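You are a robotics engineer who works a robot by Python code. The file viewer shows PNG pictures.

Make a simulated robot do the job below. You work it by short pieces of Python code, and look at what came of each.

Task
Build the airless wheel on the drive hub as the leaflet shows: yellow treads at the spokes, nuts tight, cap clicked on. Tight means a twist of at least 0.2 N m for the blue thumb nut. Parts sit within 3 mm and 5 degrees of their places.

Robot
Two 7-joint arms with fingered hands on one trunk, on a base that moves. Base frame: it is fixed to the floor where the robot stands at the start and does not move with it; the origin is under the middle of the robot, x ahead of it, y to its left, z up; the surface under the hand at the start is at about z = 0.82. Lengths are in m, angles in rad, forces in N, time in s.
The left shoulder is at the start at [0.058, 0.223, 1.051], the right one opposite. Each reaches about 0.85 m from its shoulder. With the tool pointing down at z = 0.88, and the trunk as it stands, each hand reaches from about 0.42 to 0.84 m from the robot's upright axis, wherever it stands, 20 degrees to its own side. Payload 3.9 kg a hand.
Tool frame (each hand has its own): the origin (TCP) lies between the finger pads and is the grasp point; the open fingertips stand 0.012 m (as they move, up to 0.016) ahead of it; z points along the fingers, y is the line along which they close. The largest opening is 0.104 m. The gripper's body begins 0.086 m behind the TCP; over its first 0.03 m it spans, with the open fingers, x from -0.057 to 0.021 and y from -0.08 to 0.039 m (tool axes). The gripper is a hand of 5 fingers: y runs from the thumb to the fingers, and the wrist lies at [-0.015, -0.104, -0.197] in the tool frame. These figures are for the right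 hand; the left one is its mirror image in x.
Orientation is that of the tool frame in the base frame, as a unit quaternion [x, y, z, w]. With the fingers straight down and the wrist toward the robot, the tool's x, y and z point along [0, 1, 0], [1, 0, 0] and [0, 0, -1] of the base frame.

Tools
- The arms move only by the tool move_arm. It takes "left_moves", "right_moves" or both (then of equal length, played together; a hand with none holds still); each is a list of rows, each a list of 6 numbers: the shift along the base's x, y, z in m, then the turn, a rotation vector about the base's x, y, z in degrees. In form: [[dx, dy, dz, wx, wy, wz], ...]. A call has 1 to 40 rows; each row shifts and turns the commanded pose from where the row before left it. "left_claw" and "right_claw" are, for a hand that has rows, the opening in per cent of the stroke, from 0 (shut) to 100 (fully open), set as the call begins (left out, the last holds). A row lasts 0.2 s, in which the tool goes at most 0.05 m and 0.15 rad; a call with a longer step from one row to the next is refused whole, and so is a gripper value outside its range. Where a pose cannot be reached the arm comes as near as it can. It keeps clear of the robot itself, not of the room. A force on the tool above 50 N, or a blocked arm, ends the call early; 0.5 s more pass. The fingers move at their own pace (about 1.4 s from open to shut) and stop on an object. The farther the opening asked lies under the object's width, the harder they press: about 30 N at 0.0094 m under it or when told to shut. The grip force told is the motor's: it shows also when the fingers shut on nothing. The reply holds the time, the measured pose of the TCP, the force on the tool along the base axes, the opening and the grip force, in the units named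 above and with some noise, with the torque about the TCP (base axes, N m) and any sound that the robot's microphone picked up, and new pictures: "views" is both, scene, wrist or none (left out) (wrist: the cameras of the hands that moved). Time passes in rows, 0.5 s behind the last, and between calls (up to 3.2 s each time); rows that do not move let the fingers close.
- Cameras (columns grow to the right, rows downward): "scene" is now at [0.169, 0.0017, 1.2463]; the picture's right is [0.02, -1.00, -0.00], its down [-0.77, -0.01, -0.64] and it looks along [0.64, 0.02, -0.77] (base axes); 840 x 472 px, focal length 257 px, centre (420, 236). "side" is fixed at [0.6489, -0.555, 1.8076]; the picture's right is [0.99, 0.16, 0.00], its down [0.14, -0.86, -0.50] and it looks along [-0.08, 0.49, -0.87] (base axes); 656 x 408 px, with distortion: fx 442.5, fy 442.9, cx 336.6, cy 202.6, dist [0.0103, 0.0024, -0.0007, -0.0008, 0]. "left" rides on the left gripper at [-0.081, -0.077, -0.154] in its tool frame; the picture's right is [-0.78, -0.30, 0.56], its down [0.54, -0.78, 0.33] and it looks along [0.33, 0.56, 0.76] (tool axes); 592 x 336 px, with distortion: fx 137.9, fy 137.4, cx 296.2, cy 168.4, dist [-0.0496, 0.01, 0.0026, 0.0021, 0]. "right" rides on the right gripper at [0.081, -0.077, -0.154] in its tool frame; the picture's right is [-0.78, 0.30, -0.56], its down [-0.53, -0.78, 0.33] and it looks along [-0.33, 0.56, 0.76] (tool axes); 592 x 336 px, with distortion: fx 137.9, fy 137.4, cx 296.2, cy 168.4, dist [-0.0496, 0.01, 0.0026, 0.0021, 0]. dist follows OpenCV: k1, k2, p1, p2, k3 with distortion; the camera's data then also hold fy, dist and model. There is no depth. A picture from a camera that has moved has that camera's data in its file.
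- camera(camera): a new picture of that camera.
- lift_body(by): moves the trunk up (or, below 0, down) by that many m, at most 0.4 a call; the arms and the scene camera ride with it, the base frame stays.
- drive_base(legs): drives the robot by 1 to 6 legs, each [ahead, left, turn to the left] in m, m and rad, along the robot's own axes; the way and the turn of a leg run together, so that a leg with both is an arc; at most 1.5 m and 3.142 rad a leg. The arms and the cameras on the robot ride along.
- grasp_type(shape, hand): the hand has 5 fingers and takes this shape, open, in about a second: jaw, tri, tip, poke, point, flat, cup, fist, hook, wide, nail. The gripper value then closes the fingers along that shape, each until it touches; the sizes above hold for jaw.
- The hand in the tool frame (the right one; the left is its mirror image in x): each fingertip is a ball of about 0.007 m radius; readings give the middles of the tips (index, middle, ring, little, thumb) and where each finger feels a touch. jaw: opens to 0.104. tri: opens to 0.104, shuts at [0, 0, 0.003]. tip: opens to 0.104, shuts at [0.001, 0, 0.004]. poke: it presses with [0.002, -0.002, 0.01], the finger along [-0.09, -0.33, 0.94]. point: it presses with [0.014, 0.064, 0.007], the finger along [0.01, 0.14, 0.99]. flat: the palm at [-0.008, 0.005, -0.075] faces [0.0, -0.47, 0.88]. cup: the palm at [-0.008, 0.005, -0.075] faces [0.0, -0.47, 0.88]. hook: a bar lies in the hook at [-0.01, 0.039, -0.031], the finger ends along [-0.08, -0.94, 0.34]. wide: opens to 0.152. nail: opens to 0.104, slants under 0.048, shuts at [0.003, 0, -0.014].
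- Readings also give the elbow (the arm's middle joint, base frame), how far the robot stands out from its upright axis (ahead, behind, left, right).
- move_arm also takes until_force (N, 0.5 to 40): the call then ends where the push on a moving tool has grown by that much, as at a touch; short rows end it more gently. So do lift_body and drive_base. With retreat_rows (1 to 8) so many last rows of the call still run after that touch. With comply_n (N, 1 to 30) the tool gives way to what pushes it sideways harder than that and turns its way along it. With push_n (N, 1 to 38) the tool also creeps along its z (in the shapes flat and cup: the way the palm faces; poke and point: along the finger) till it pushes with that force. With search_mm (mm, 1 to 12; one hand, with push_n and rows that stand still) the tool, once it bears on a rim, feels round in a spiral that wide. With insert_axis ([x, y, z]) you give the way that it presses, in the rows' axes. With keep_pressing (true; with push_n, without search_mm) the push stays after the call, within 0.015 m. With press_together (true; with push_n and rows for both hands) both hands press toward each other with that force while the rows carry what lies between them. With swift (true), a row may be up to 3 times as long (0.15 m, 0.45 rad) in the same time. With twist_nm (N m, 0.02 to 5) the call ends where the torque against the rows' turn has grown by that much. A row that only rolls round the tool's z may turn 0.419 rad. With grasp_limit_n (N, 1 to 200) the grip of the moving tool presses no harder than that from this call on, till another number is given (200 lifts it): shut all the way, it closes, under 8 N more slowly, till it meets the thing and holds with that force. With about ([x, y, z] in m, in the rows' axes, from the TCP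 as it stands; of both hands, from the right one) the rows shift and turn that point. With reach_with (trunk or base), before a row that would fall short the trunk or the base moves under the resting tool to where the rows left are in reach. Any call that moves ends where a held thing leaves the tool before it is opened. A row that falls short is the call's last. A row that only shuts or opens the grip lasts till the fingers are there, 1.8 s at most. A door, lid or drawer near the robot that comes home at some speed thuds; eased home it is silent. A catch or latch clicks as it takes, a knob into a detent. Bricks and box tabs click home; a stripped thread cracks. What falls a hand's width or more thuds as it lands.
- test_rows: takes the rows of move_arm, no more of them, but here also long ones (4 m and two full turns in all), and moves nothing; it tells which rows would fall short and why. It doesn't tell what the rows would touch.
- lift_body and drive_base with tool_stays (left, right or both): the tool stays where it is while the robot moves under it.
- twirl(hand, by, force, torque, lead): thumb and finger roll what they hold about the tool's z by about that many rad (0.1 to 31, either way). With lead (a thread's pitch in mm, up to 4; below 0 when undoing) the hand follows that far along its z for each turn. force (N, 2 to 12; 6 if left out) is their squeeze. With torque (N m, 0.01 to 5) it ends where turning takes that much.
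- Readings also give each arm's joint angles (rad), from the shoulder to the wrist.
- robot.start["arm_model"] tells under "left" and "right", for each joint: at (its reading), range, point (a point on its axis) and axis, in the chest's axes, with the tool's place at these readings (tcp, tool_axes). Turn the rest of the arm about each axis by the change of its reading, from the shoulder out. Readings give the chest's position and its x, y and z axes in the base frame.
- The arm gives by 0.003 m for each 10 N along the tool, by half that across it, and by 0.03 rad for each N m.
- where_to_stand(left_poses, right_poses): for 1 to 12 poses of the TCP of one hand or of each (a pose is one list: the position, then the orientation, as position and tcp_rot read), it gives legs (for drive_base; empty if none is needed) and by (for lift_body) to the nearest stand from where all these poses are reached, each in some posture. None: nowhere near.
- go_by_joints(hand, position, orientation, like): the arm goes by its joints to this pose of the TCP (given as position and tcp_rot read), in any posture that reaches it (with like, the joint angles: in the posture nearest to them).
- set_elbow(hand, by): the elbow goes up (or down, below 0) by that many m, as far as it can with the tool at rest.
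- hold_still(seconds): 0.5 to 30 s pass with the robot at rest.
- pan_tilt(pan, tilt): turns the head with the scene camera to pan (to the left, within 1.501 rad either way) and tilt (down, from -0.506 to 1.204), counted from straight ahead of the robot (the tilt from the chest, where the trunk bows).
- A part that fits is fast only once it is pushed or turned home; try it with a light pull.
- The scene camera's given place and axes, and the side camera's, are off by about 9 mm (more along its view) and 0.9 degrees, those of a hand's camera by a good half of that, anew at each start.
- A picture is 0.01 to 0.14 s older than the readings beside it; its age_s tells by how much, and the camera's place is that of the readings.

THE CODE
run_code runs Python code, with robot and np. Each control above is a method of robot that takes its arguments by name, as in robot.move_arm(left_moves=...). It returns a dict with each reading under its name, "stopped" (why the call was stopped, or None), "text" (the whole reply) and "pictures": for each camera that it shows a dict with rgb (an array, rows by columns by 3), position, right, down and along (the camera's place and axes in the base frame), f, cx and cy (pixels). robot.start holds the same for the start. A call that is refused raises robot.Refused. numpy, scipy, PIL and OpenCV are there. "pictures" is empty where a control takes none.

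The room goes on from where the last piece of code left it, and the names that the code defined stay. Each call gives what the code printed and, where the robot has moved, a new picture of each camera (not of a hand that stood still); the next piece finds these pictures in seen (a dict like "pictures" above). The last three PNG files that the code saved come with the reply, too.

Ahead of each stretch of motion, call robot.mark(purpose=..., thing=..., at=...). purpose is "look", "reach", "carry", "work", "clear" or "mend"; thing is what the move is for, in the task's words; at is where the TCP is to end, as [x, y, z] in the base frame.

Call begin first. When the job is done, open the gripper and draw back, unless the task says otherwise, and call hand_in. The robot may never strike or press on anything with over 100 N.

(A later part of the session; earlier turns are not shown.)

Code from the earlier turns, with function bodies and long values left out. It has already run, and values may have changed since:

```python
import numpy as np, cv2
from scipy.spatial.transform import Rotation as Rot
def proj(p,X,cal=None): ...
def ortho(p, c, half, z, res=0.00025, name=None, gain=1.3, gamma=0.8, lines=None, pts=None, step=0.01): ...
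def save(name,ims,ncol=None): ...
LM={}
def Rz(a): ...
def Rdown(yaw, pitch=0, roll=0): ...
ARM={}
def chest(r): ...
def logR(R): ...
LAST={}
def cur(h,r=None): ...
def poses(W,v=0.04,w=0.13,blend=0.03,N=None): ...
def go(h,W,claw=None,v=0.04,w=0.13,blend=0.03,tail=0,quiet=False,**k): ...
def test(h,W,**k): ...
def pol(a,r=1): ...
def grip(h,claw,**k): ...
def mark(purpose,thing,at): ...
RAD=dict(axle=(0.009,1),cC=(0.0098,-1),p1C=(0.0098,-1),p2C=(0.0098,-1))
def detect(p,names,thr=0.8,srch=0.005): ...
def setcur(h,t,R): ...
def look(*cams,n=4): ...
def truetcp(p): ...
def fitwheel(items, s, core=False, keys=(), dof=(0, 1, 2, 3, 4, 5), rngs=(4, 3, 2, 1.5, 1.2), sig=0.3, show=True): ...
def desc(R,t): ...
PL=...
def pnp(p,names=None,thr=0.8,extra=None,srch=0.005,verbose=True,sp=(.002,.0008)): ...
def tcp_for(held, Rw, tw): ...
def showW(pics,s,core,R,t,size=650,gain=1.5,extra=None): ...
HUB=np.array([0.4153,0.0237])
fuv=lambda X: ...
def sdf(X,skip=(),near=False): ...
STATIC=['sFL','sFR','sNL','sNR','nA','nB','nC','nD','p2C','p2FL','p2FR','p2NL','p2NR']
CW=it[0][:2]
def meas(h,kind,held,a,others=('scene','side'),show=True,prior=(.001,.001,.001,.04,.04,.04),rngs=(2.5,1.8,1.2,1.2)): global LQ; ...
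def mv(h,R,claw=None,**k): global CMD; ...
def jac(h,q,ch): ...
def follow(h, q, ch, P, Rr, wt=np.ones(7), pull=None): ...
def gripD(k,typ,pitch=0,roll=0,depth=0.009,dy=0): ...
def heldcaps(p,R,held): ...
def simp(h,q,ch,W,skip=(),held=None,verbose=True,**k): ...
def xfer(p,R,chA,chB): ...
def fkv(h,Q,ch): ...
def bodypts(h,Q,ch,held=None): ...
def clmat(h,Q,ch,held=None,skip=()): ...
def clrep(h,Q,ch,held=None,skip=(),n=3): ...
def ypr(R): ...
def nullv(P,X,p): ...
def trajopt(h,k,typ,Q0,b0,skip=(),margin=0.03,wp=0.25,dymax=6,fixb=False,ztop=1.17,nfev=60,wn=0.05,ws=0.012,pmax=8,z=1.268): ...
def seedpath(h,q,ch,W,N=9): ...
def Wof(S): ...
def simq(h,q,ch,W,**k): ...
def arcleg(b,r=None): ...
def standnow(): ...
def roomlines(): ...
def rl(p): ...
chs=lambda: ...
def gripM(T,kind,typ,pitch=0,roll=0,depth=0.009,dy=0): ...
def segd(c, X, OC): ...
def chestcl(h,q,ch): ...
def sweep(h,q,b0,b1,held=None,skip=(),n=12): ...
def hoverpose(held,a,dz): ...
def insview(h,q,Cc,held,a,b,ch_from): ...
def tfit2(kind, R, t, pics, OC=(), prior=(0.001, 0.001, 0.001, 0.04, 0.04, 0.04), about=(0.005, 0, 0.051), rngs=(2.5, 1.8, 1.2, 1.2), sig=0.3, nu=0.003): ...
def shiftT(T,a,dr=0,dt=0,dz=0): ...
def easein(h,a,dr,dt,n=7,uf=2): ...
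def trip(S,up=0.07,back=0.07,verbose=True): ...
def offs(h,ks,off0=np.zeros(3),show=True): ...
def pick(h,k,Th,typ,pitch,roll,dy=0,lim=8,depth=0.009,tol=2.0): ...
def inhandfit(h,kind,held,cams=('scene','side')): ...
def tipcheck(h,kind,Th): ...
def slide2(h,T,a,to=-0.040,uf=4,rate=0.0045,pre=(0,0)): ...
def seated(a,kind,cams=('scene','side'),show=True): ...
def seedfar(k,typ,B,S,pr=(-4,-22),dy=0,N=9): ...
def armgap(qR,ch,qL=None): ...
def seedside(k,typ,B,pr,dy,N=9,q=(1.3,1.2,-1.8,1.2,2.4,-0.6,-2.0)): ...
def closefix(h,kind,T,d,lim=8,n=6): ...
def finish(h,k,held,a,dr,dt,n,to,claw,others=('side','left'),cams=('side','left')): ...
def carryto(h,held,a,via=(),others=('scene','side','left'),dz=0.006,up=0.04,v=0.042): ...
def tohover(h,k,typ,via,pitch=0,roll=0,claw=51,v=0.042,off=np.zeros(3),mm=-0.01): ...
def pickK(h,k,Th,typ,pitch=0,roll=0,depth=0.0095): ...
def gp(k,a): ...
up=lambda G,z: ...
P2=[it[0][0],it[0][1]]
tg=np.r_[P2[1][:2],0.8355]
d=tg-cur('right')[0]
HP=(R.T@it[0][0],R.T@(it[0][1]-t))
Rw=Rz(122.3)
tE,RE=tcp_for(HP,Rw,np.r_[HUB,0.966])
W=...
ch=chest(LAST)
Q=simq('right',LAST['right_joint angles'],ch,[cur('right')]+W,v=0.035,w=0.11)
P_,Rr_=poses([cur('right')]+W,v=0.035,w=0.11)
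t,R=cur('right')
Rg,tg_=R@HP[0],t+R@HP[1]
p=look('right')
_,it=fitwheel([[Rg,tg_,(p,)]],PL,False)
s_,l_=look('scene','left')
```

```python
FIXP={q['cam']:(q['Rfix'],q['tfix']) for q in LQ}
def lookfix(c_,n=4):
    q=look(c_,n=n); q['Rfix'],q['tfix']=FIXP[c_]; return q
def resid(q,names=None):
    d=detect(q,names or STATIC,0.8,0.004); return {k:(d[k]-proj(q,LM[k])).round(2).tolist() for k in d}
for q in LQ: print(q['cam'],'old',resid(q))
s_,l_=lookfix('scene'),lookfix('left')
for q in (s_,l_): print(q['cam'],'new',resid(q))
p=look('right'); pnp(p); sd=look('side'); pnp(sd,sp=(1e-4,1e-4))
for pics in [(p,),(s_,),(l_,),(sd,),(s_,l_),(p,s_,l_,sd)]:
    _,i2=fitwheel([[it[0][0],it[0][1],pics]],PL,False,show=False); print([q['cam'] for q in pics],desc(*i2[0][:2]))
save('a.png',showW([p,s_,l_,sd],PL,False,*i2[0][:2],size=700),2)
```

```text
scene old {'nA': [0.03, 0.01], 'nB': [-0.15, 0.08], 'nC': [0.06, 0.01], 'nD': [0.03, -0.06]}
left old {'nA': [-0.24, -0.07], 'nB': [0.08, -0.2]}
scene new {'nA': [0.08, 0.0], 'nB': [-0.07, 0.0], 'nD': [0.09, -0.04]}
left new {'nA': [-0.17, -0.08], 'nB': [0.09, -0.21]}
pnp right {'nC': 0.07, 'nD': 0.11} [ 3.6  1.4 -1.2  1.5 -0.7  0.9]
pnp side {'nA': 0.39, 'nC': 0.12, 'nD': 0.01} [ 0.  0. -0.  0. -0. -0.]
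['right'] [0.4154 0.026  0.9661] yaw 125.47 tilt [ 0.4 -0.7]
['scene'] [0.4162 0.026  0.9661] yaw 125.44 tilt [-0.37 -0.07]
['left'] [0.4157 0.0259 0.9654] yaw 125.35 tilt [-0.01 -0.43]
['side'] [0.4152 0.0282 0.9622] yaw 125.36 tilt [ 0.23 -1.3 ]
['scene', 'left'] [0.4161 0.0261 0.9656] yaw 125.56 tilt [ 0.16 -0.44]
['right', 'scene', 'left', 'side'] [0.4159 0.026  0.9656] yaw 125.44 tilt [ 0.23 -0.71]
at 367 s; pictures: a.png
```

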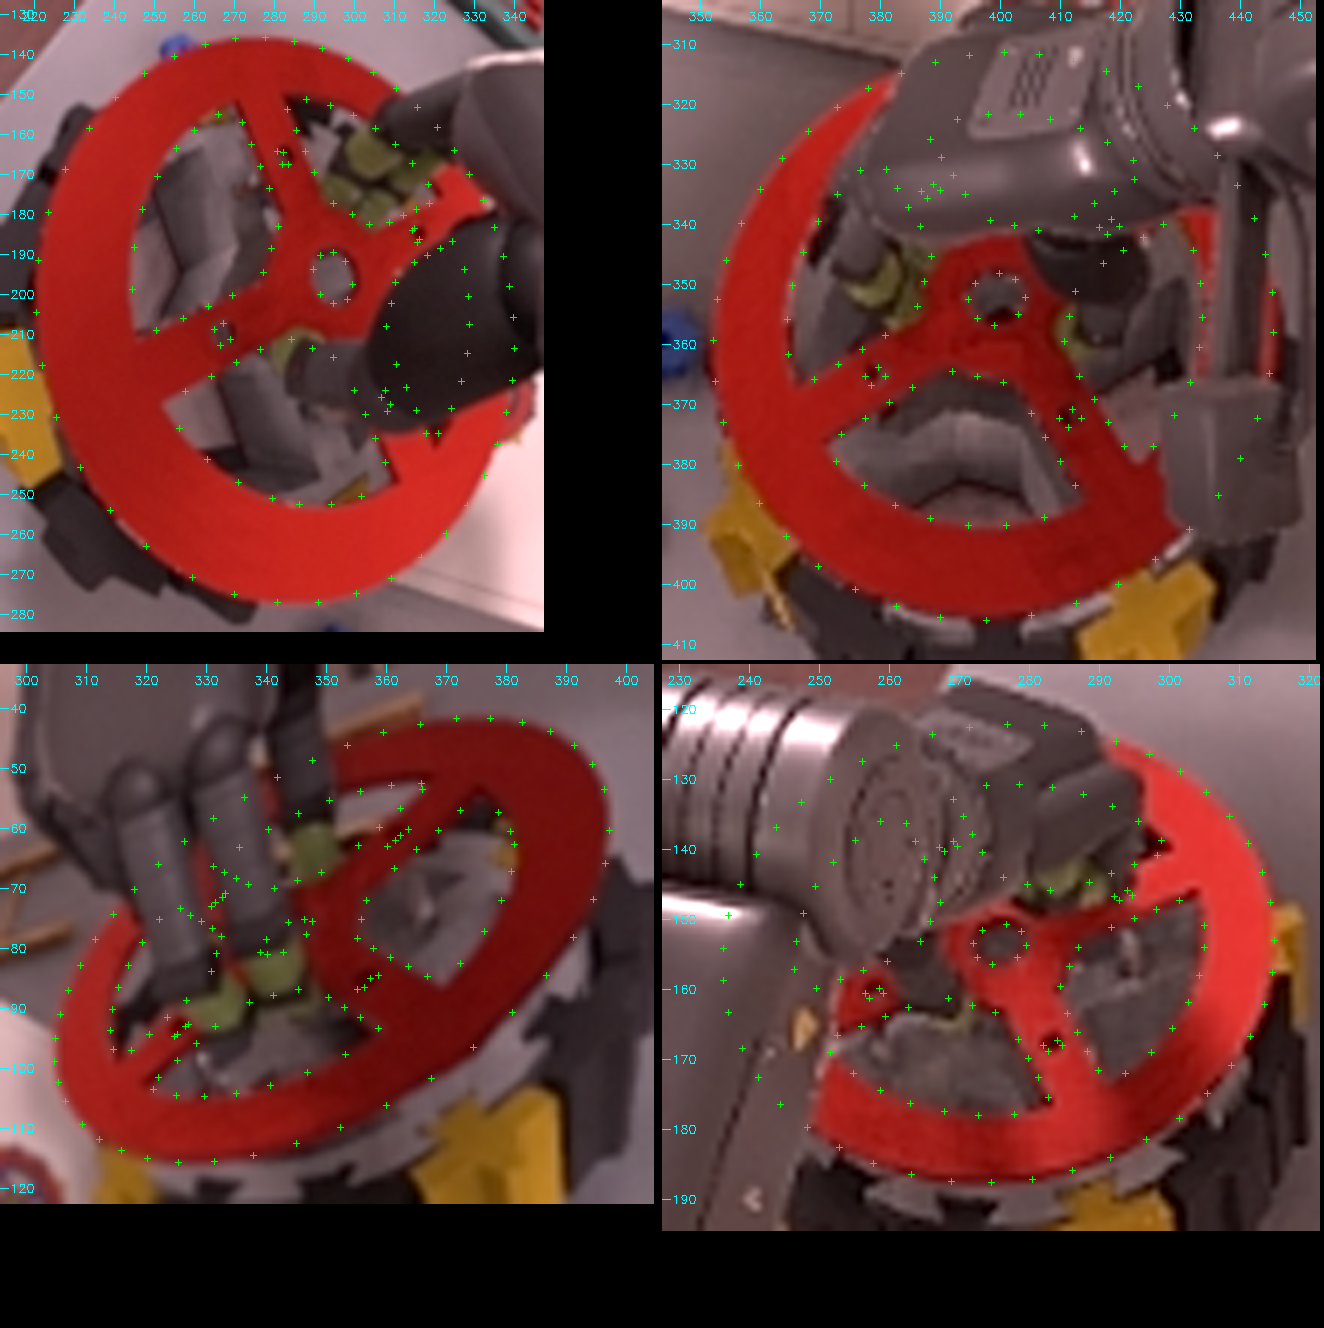

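```python
PW=[i2[0][0],i2[0][1]]
def plmove(PW,z,gain=1.0,tilt=0.7,n=3,yaw=122.32,**k):
    t,R=cur('right'); Rp,tp=PW
    e=logR(Rz(yaw)@Rp.T)*[tilt,tilt,1]; d=(np.r_[CW[1][:2],z]-tp)*[gain,gain,1]
    D=Rot.from_rotvec(e).as_matrix(); off=np.array([0.001,0,-0.002])
    dd=np.r_[d,np.degrees(e)]
    r=mv('right',[dd/n]*n,**k); return [D@Rp,tp+d]
def plmeas(PW,show=True):
    s_,l_=lookfix('scene'),lookfix('left'); p=look('right'); pnp(p,verbose=False)
    for pics in [(p,),(s_,),(l_,),(s_,l_),(p,s_,l_)]:
        _,i2=fitwheel([[PW[0],PW[1],pics]],PL,False,show=False); R_,t_=i2[0][:2]; print([q['cam'] for q in pics],((t_-np.r_[CW[1][:2],0.9304])*1000).round(2),desc(R_,t_).split(']')[1],desc(R_,t_).split(']')[2])
    if show: save('a.png',showW([p,s_,l_],PL,False,R_,t_,size=700),2)
    return [R_,t_]
mark('carry','second red plate',np.r_[CW[1][:2],0.952])
PW=plmove(PW,0.9548,gain=0.9,n=4); PW=plmeas(PW)
```

```text
t 368.1 stopped: None
  right [0.4115 0.0234 0.9524] (raw-) [ 1.  -0.8  1. ] yaw 72.5 z [ 0.011 -0.004 -1.   ] F [0.0, -0.2, -3.0] M [-0.02, 0.0, -0.01] w 0.0398 g 14.3 
    q [0.869, 0.49, -1.25, 2.135, 0.874, -1.208, 0.213] elb [0.3466, -0.3722, 1.0833]
  * right_touch [[0.0114, 0.0234, 0.0043], [-0.0113, 0.0243, 0.0043], None, None, [-0.0015, -0.0235, 0.0032]]
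['right'] [-0.07 -0.58 24.81]  yaw 121.56 tilt [0.45 0.05 
['scene'] [ 1.14 -0.52 23.84]  yaw 121.62 tilt [-0.55  0.12 
['left'] [ 0.39 -1.15 23.68]  yaw 121.70 tilt [-0.33  0.18 
['scene', 'left'] [ 0.63 -0.53 24.2 ]  yaw 121.64 tilt [-0.11  0.01 
['right', 'scene', 'left'] [ 0.36 -0.48 24.33]  yaw 121.54 tilt [-0.07 -0.11
at 368 s; pictures: scene, right, side, a.png
```

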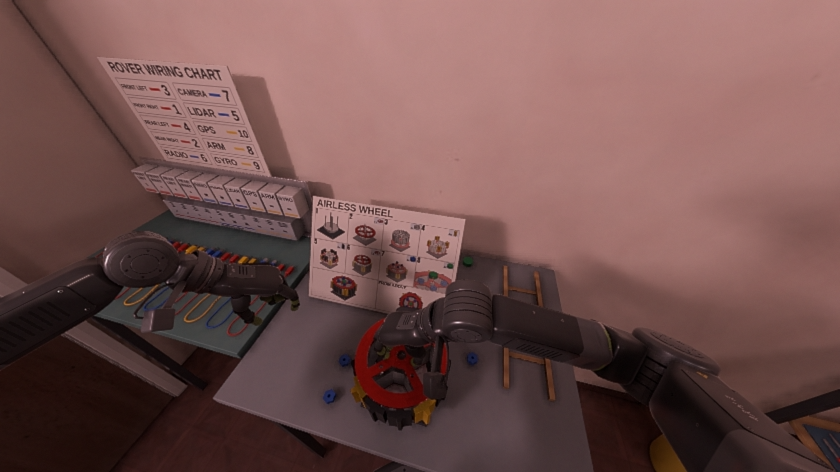

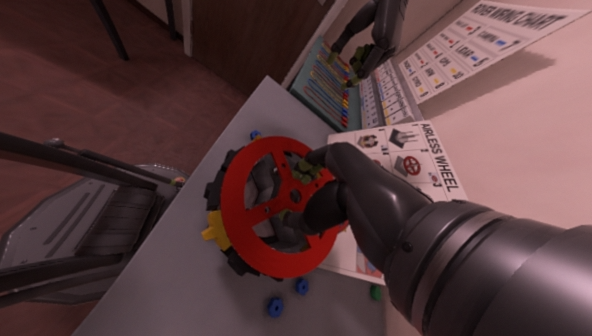

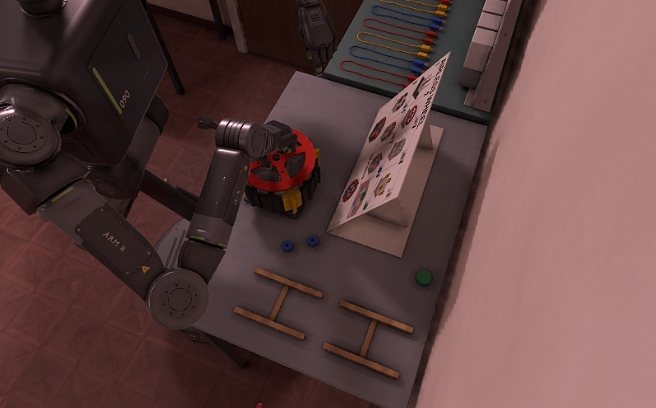

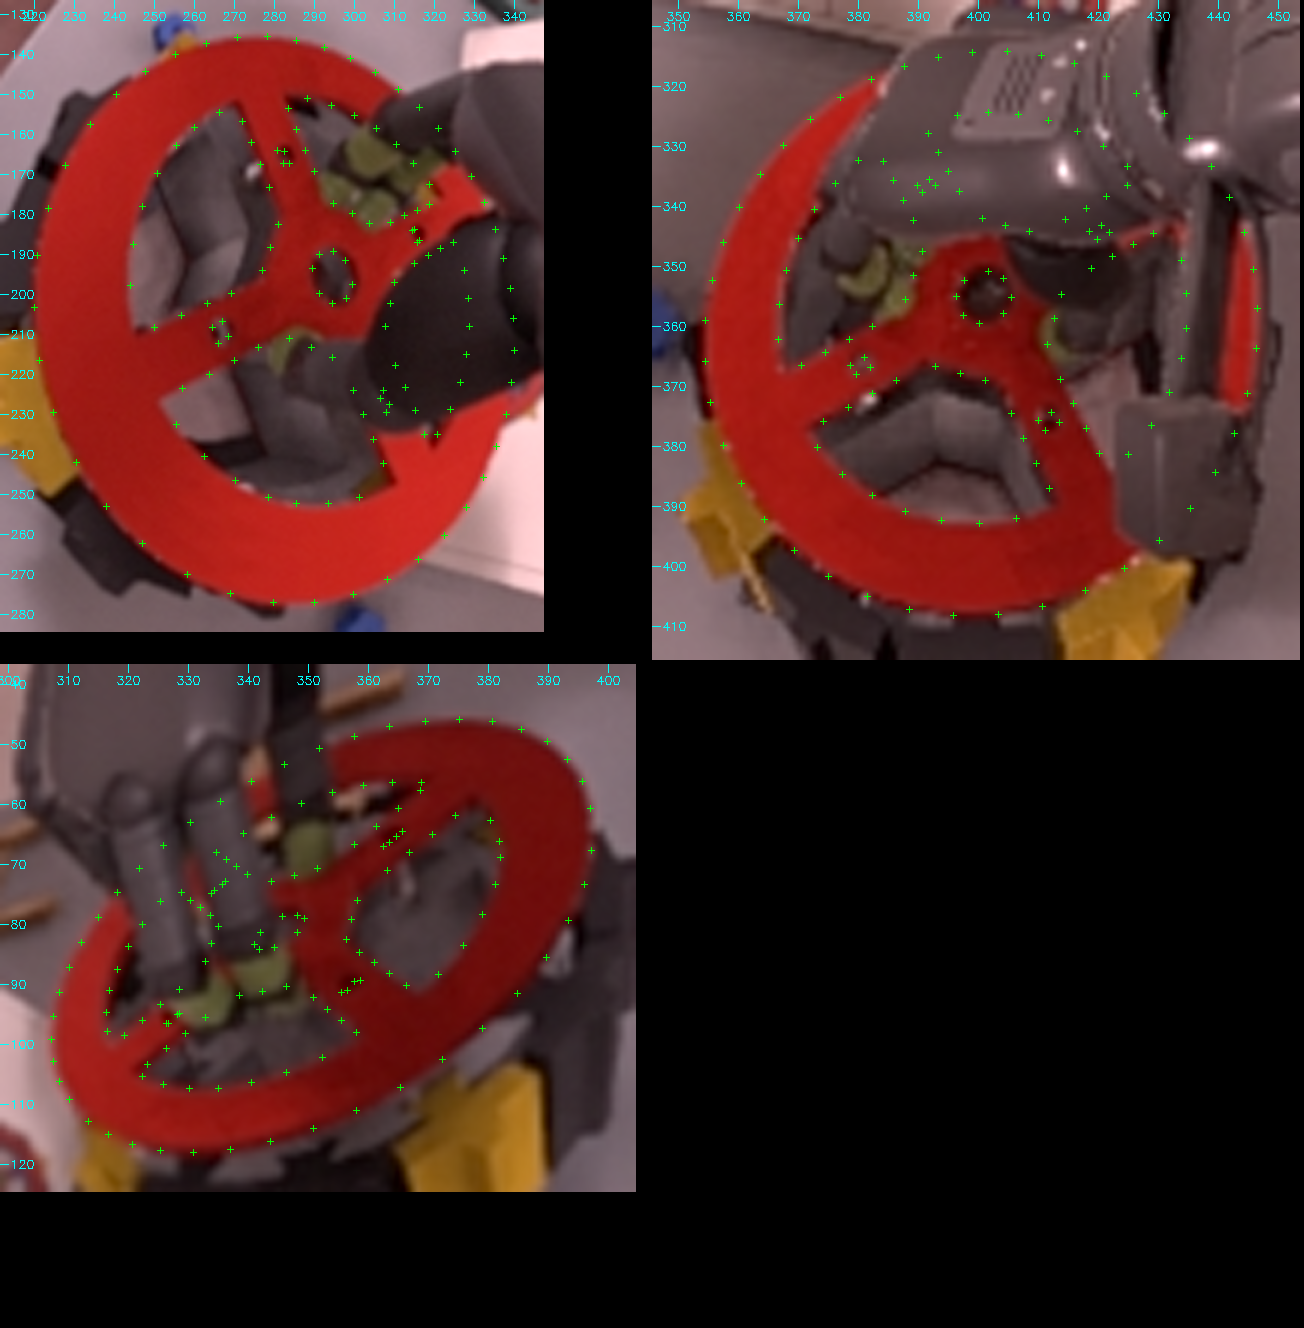

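```python
mark('work','second red plate',np.r_[CW[1][:2],0.938])
z0=cur('right')[0][2]
r=mv('right',[[-0.0003,0.0004,-0.0005,0,0,0.55]]+[[0,0,-0.001,0,0,0]]*7+[[0,0,-0.0015,0,0,0]]*4,until_force=3)
PW=plmeas([PW[0],PW[1]+[0,0,cur('right')[0][2]-z0]])
```

```text
t 371.0 stopped: None
  right [0.41   0.0225 0.94  ] (raw-) [ 1.1 -0.4  0.5] yaw 73.1 z [ 0.01  -0.005 -1.   ] F [0.0, -0.6, -2.1] M [0.02, 0.02, 0.0] w 0.0404 g 14.5 
    q [0.848, 0.496, -1.264, 2.115, 0.859, -1.18, 0.188] elb [0.3433, -0.3781, 1.075]
  * right_touch [[0.0107, 0.0243, 0.0039], [-0.0112, 0.0246, 0.0035], None, None, [-0.0011, -0.0234, 0.0031]]
['right'] [-0.76 -0.79 12.52]  yaw 122.88 tilt [0.69 0.44 
['scene'] [ 0.74 -0.87 11.75]  yaw 122.73 tilt [-0.55  1.07 
['left'] [ 0.38 -0.55 11.61]  yaw 123.00 tilt [0.25 0.15 
['scene', 'left'] [ 0.52 -0.8  11.45]  yaw 122.98 tilt [0.26 0.21 
['right', 'scene', 'left'] [-0.04 -0.71 11.82]  yaw 122.83 tilt [0.23 0.15
at 371 s; pictures: scene, right, side, a.png
```

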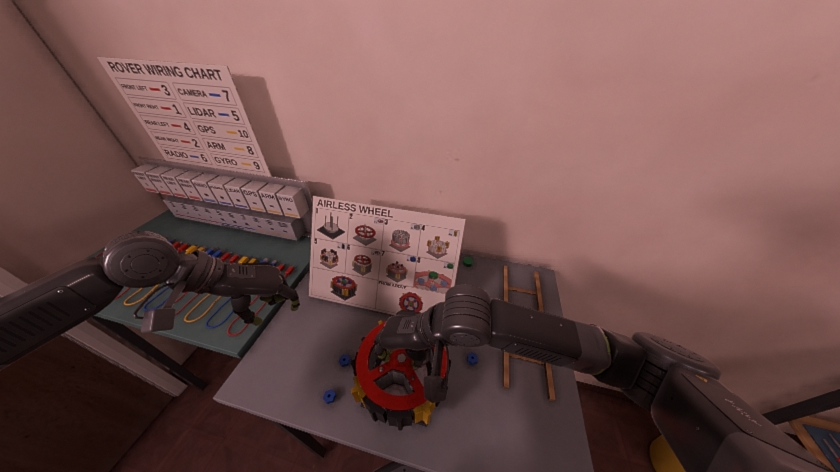

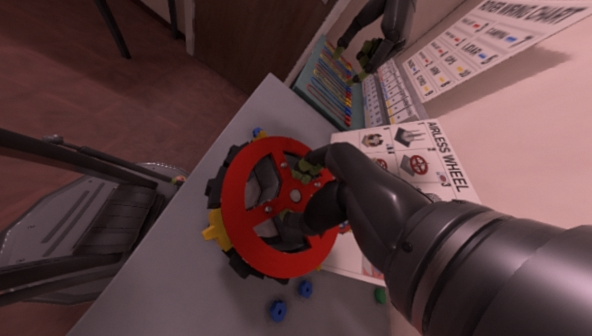

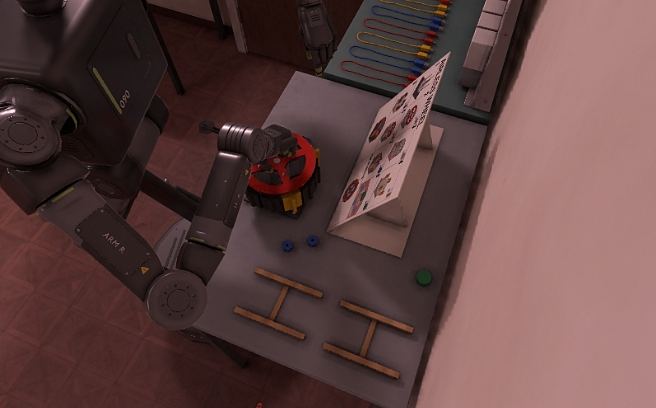

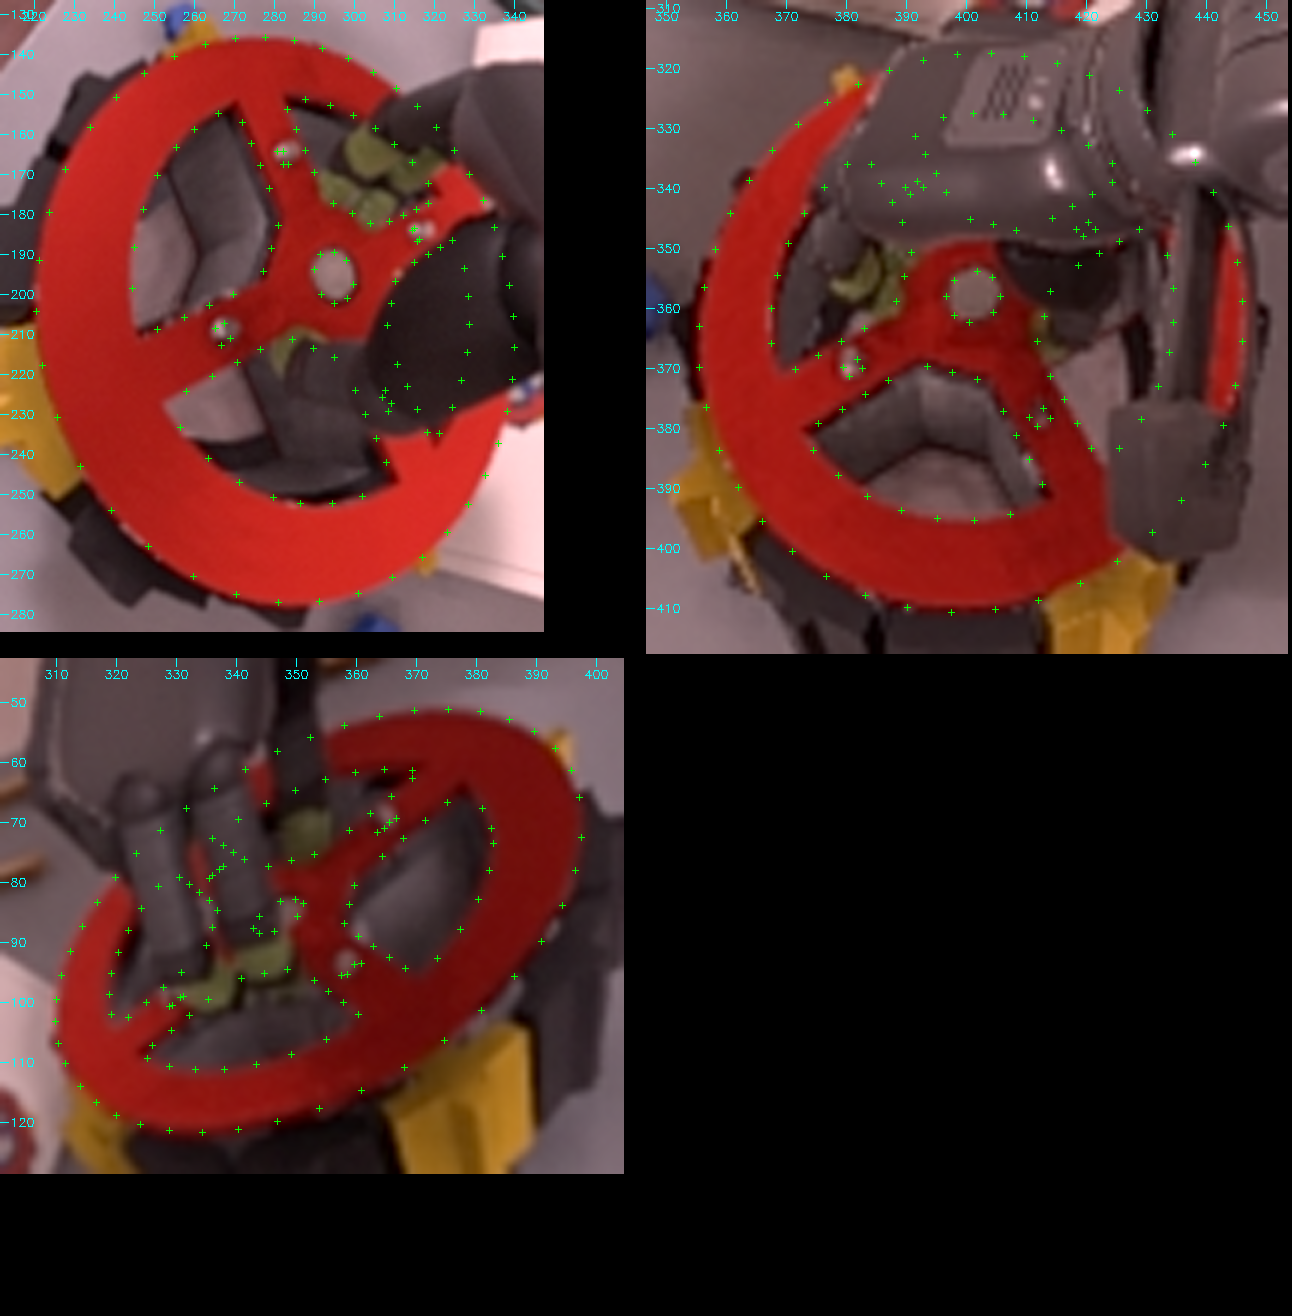

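```python
mark('work','second red plate',np.r_[CW[1][:2],0.928])
z0=cur('right')[0][2]
r=mv('right',[[0.0001,0.0002,-0.002,0,0,-0.1]]*2+[[0,0,-0.002,0,0,0]]*3+[[0,0,-0.001,0,0,0]]*3,until_force=4)
PW=plmeas([PW[0],PW[1]+[0,0,cur('right')[0][2]-z0]])
```

```text
t 372.8 stopped: stopped in row 6 (right hand): the force on the tool changed by as much as was asked; the commanded pose now lies on the row's line, as far along as the tool got
  right [0.4125 0.0246 0.9317] (raw-) [ 0.3 -0.5  0.4] yaw 73.0 z [ 0.01  -0.006 -1.   ] F [-0.3, 0.1, -2.8] M [0.02, 0.03, 0.0] w 0.0409 g 14.1 
    q [0.834, 0.492, -1.272, 2.1, 0.845, -1.164, 0.18] elb [0.3379, -0.3749, 1.0736]
  * right_touch [[0.011, 0.0236, 0.0046], [-0.0114, 0.0242, 0.0037], None, None, [-0.0015, -0.024, 0.0031]]
['right'] [0.09 0.37 4.49]  yaw 122.98 tilt [0.32 0.92 
['scene'] [1.79 0.27 2.92]  yaw 122.91 tilt [-2.82  0.75 
['left'] [0.62 0.85 4.33]  yaw 122.58 tilt [-0.77  0.39 
['scene', 'left'] [0.94 0.21 3.8 ]  yaw 122.86 tilt [-0.85  0.54 
['right', 'scene', 'left'] [0.6  0.37 3.91]  yaw 122.88 tilt [-0.55  0.45
at 373 s; pictures: scene, right, side, a.png
```

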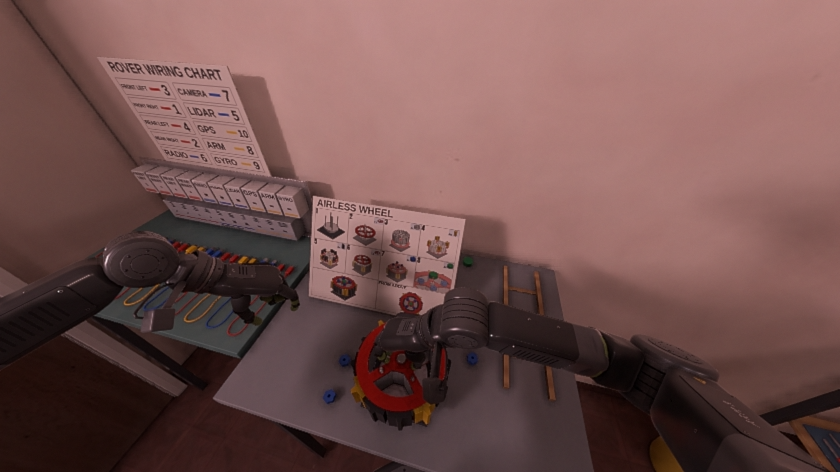

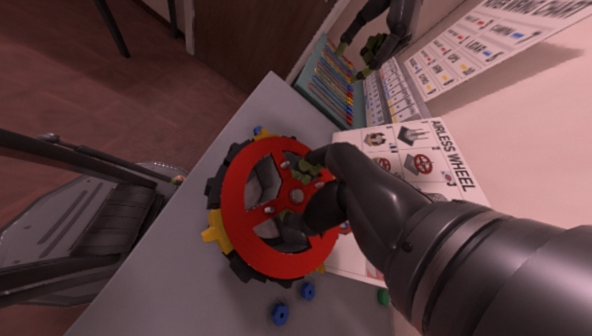

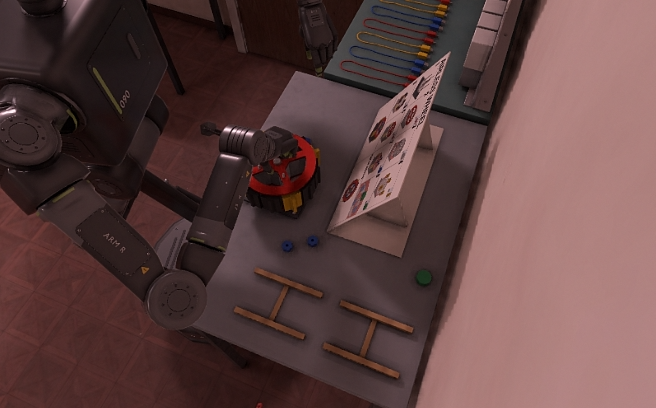

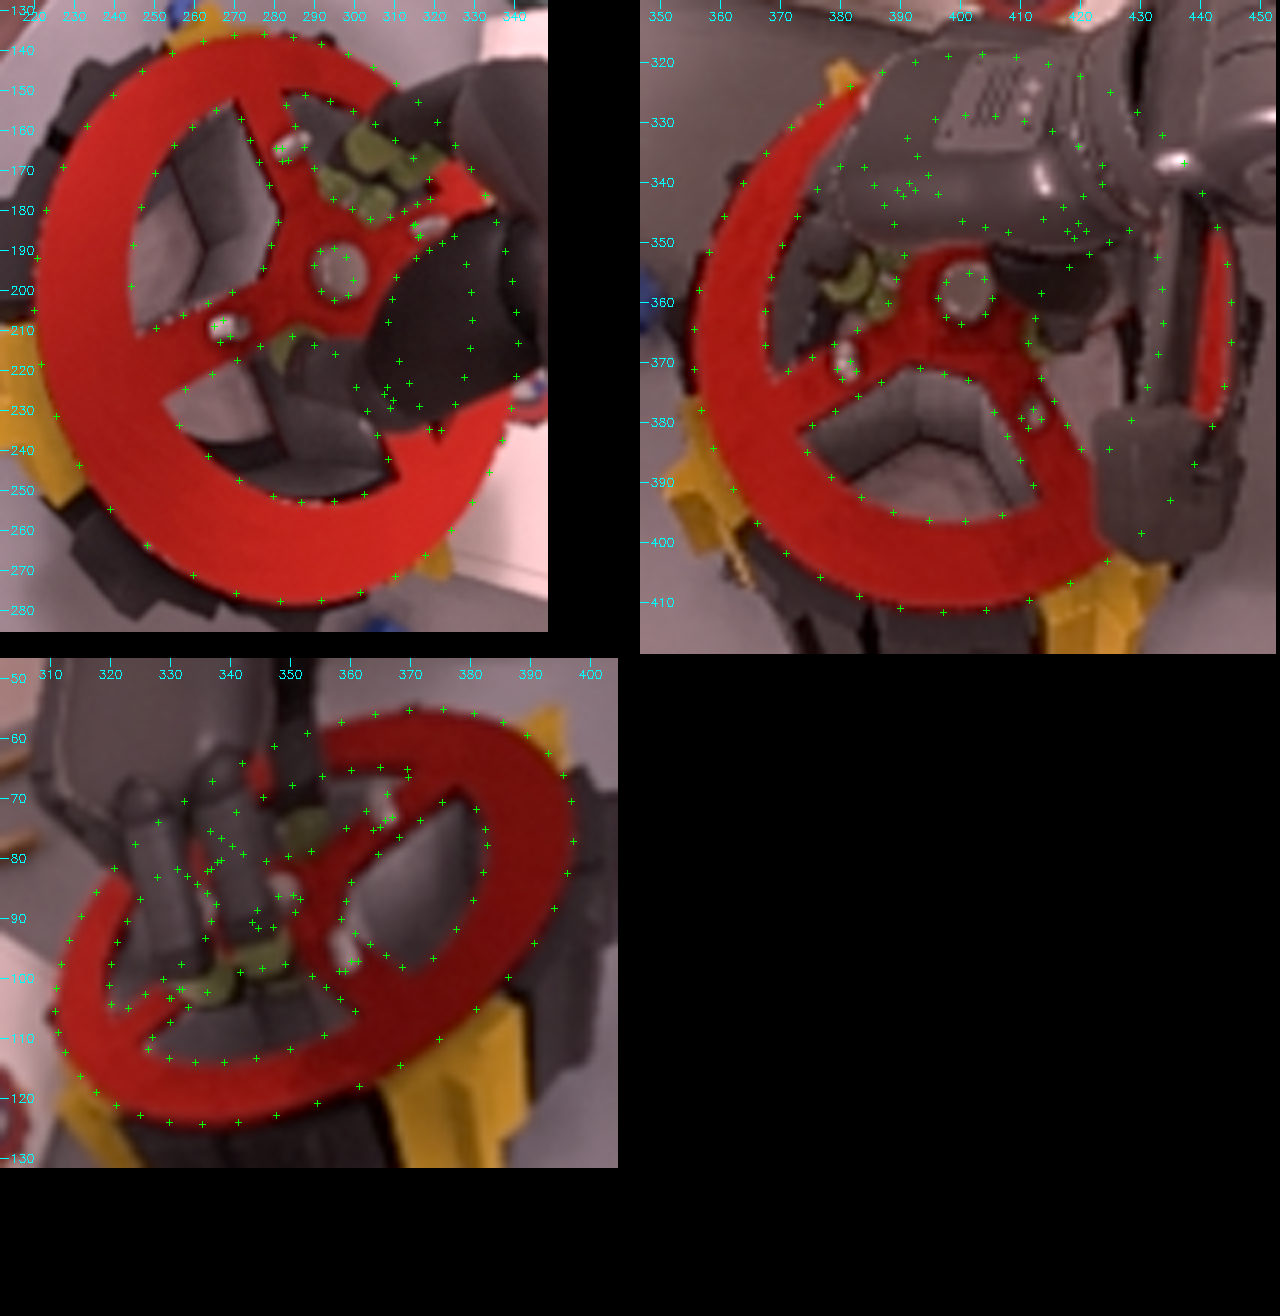

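```python
mark('clear','second red plate',cur('right')[0]+[0,0,0.045])
r=grip('right',57)
PW=plmeas([PW[0],PW[1]+[0,0,-0.004]])
```

```text
t 374.4 stopped: None
  right [0.4122 0.0246 0.932 ] (raw-) [ 0.2 -0.6  0.4] yaw 73.0 z [ 0.011 -0.005 -1.   ] F [0.6, 0.0, -0.6] M [-0.06, 0.0, -0.01] w 0.0583 g 0.1 
    q [0.834, 0.492, -1.272, 2.1, 0.845, -1.164, 0.18] elb [0.3379, -0.3749, 1.0736]
  * right_mean force [-0.06, 0.02, -0.7]
    tips [[0.0072, 0.0362, 0.0037], [-0.0096, 0.0364, 0.0043], [-0.0256, -0.0074, -0.0555], [-0.036, -0.0081, -0.0623], [-0.0002, -0.0379, 0.0029]]
['right'] [ 0.21 -0.31  2.1 ]  yaw 122.71 tilt [ 0.19 -0.   
['scene'] [ 1.08 -0.61  1.13]  yaw 122.89 tilt [ 0.03 -1.75 
['left'] [ 1.02 -0.01  1.56]  yaw 122.44 tilt [-0.14 -0.14 
['scene', 'left'] [ 1.16 -0.45  1.23]  yaw 122.57 tilt [-0.21 -0.09 
['right', 'scene', 'left'] [ 0.75 -0.28  1.5 ]  yaw 122.64 tilt [-0.12 -0.24
at 374 s; pictures: scene, right, side, a.png
```

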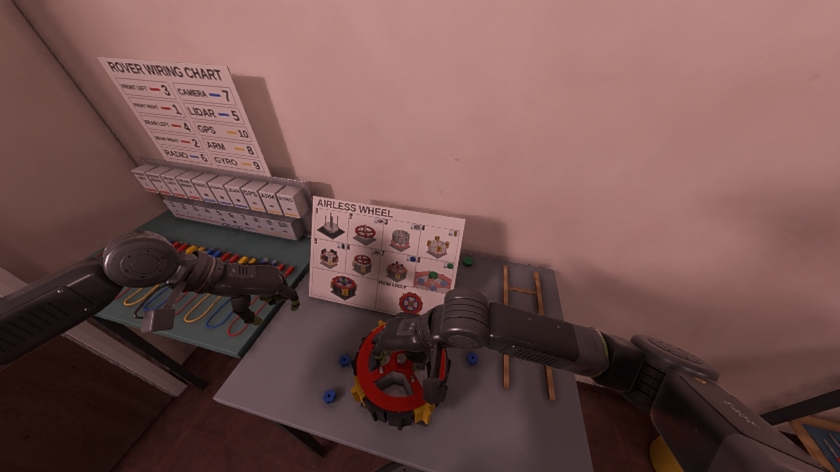

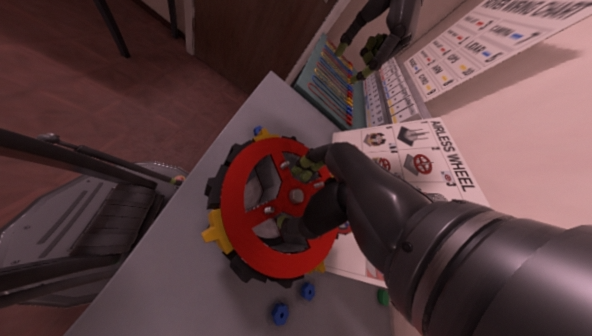

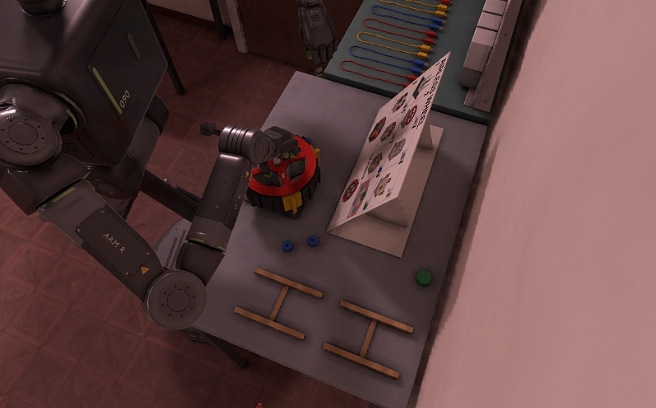

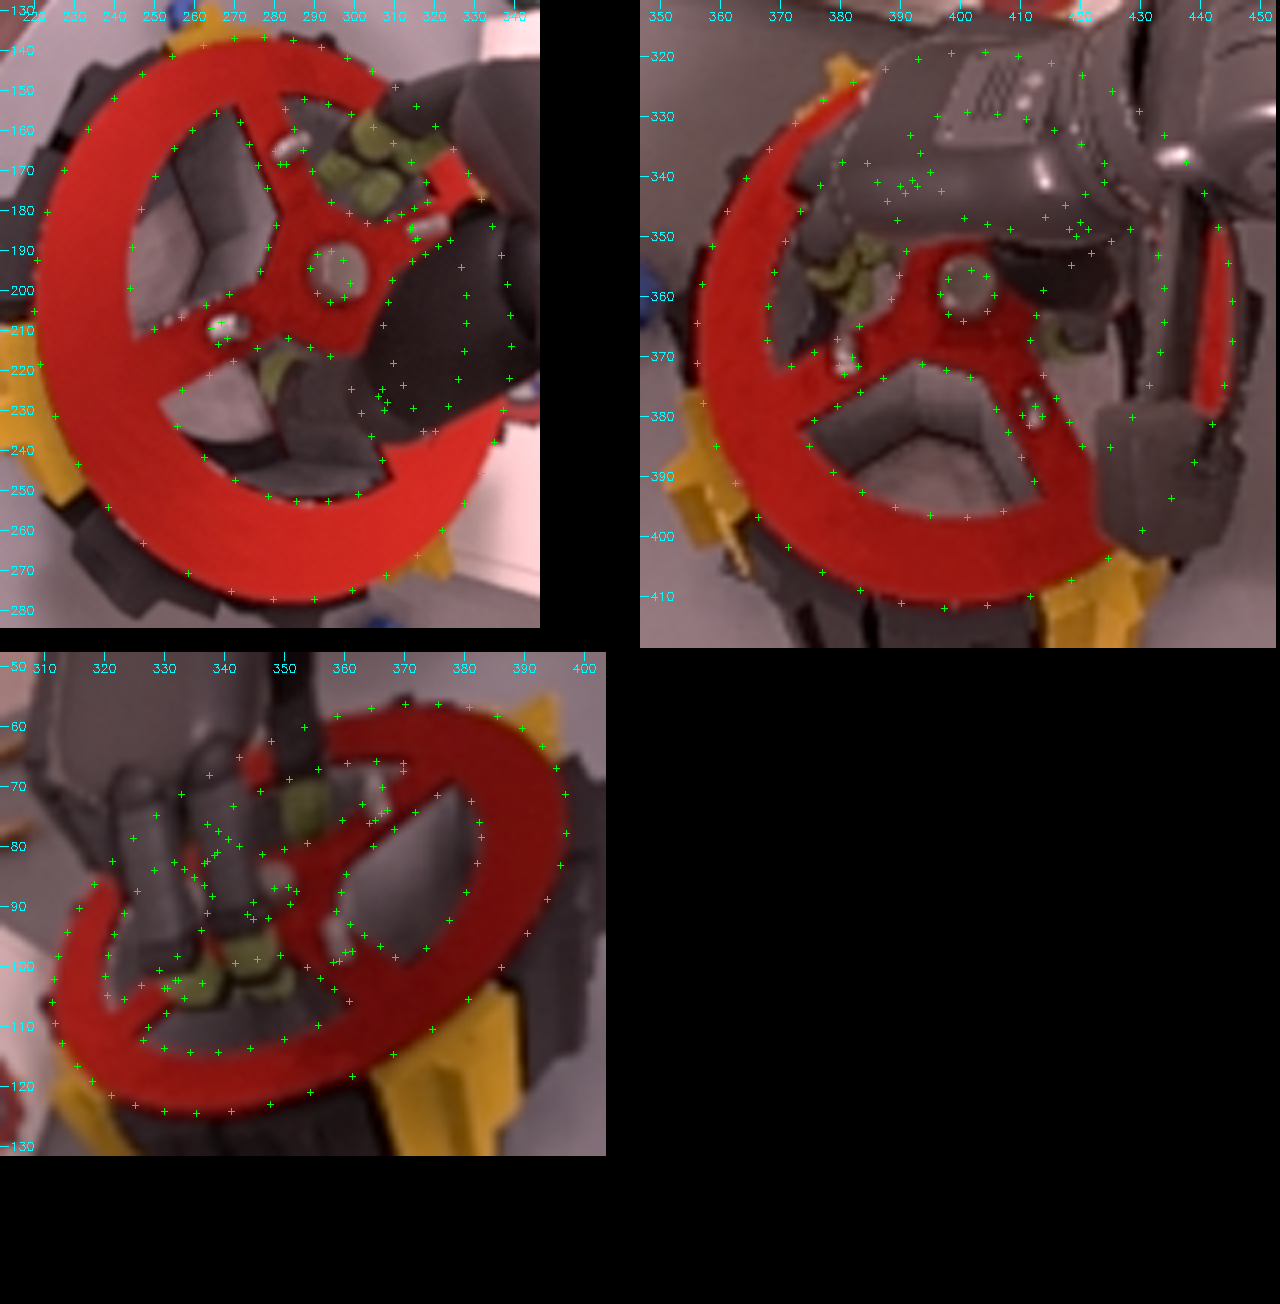

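```python
s_,l_=lookfix('scene',8),lookfix('left',8); p=look('right',n=8); pnp(p); sd=look('side',n=8); pnp(sd,sp=(1e-4,1e-4))
ims=[]
for q,ks in ((p,'CD'),(l_,'AB'),(s_,'ABCD'),(sd,'CD')):
    for k in ks: ims.append(ortho(q,LM['n'+k],0.028,0.837,res=0.00018,gain=2.2))
save('a.png',ims,4)
print(ARM['right']['lo'],ARM['right']['hi']); print(ARM['left']['lo'],ARM['left']['hi']); print(RAD['nA'])
```

```text
pnp right {'nC': 0.07, 'nD': 0.15} [ 1.4  0.6 -0.8  0.6 -0.4  0.6]
pnp side {'nC': 0.12, 'nD': 0.02} [-0.  0. -0.  0.  0. -0.]
[-1.1519 -0.4014 -2.5656  0.0349 -2.8623 -2.0071 -3.002 ] [2.9671 2.5656 2.5656 2.5133 2.8623 2.0071 3.002 ]
[-1.1519 -0.4014 -2.5656  0.0349 -2.8623 -2.0071 -3.002 ] [2.9671 2.5656 2.5656 2.5133 2.8623 2.0071 3.002 ]
(0.003, -1)
at 374 s; pictures: a.png
```

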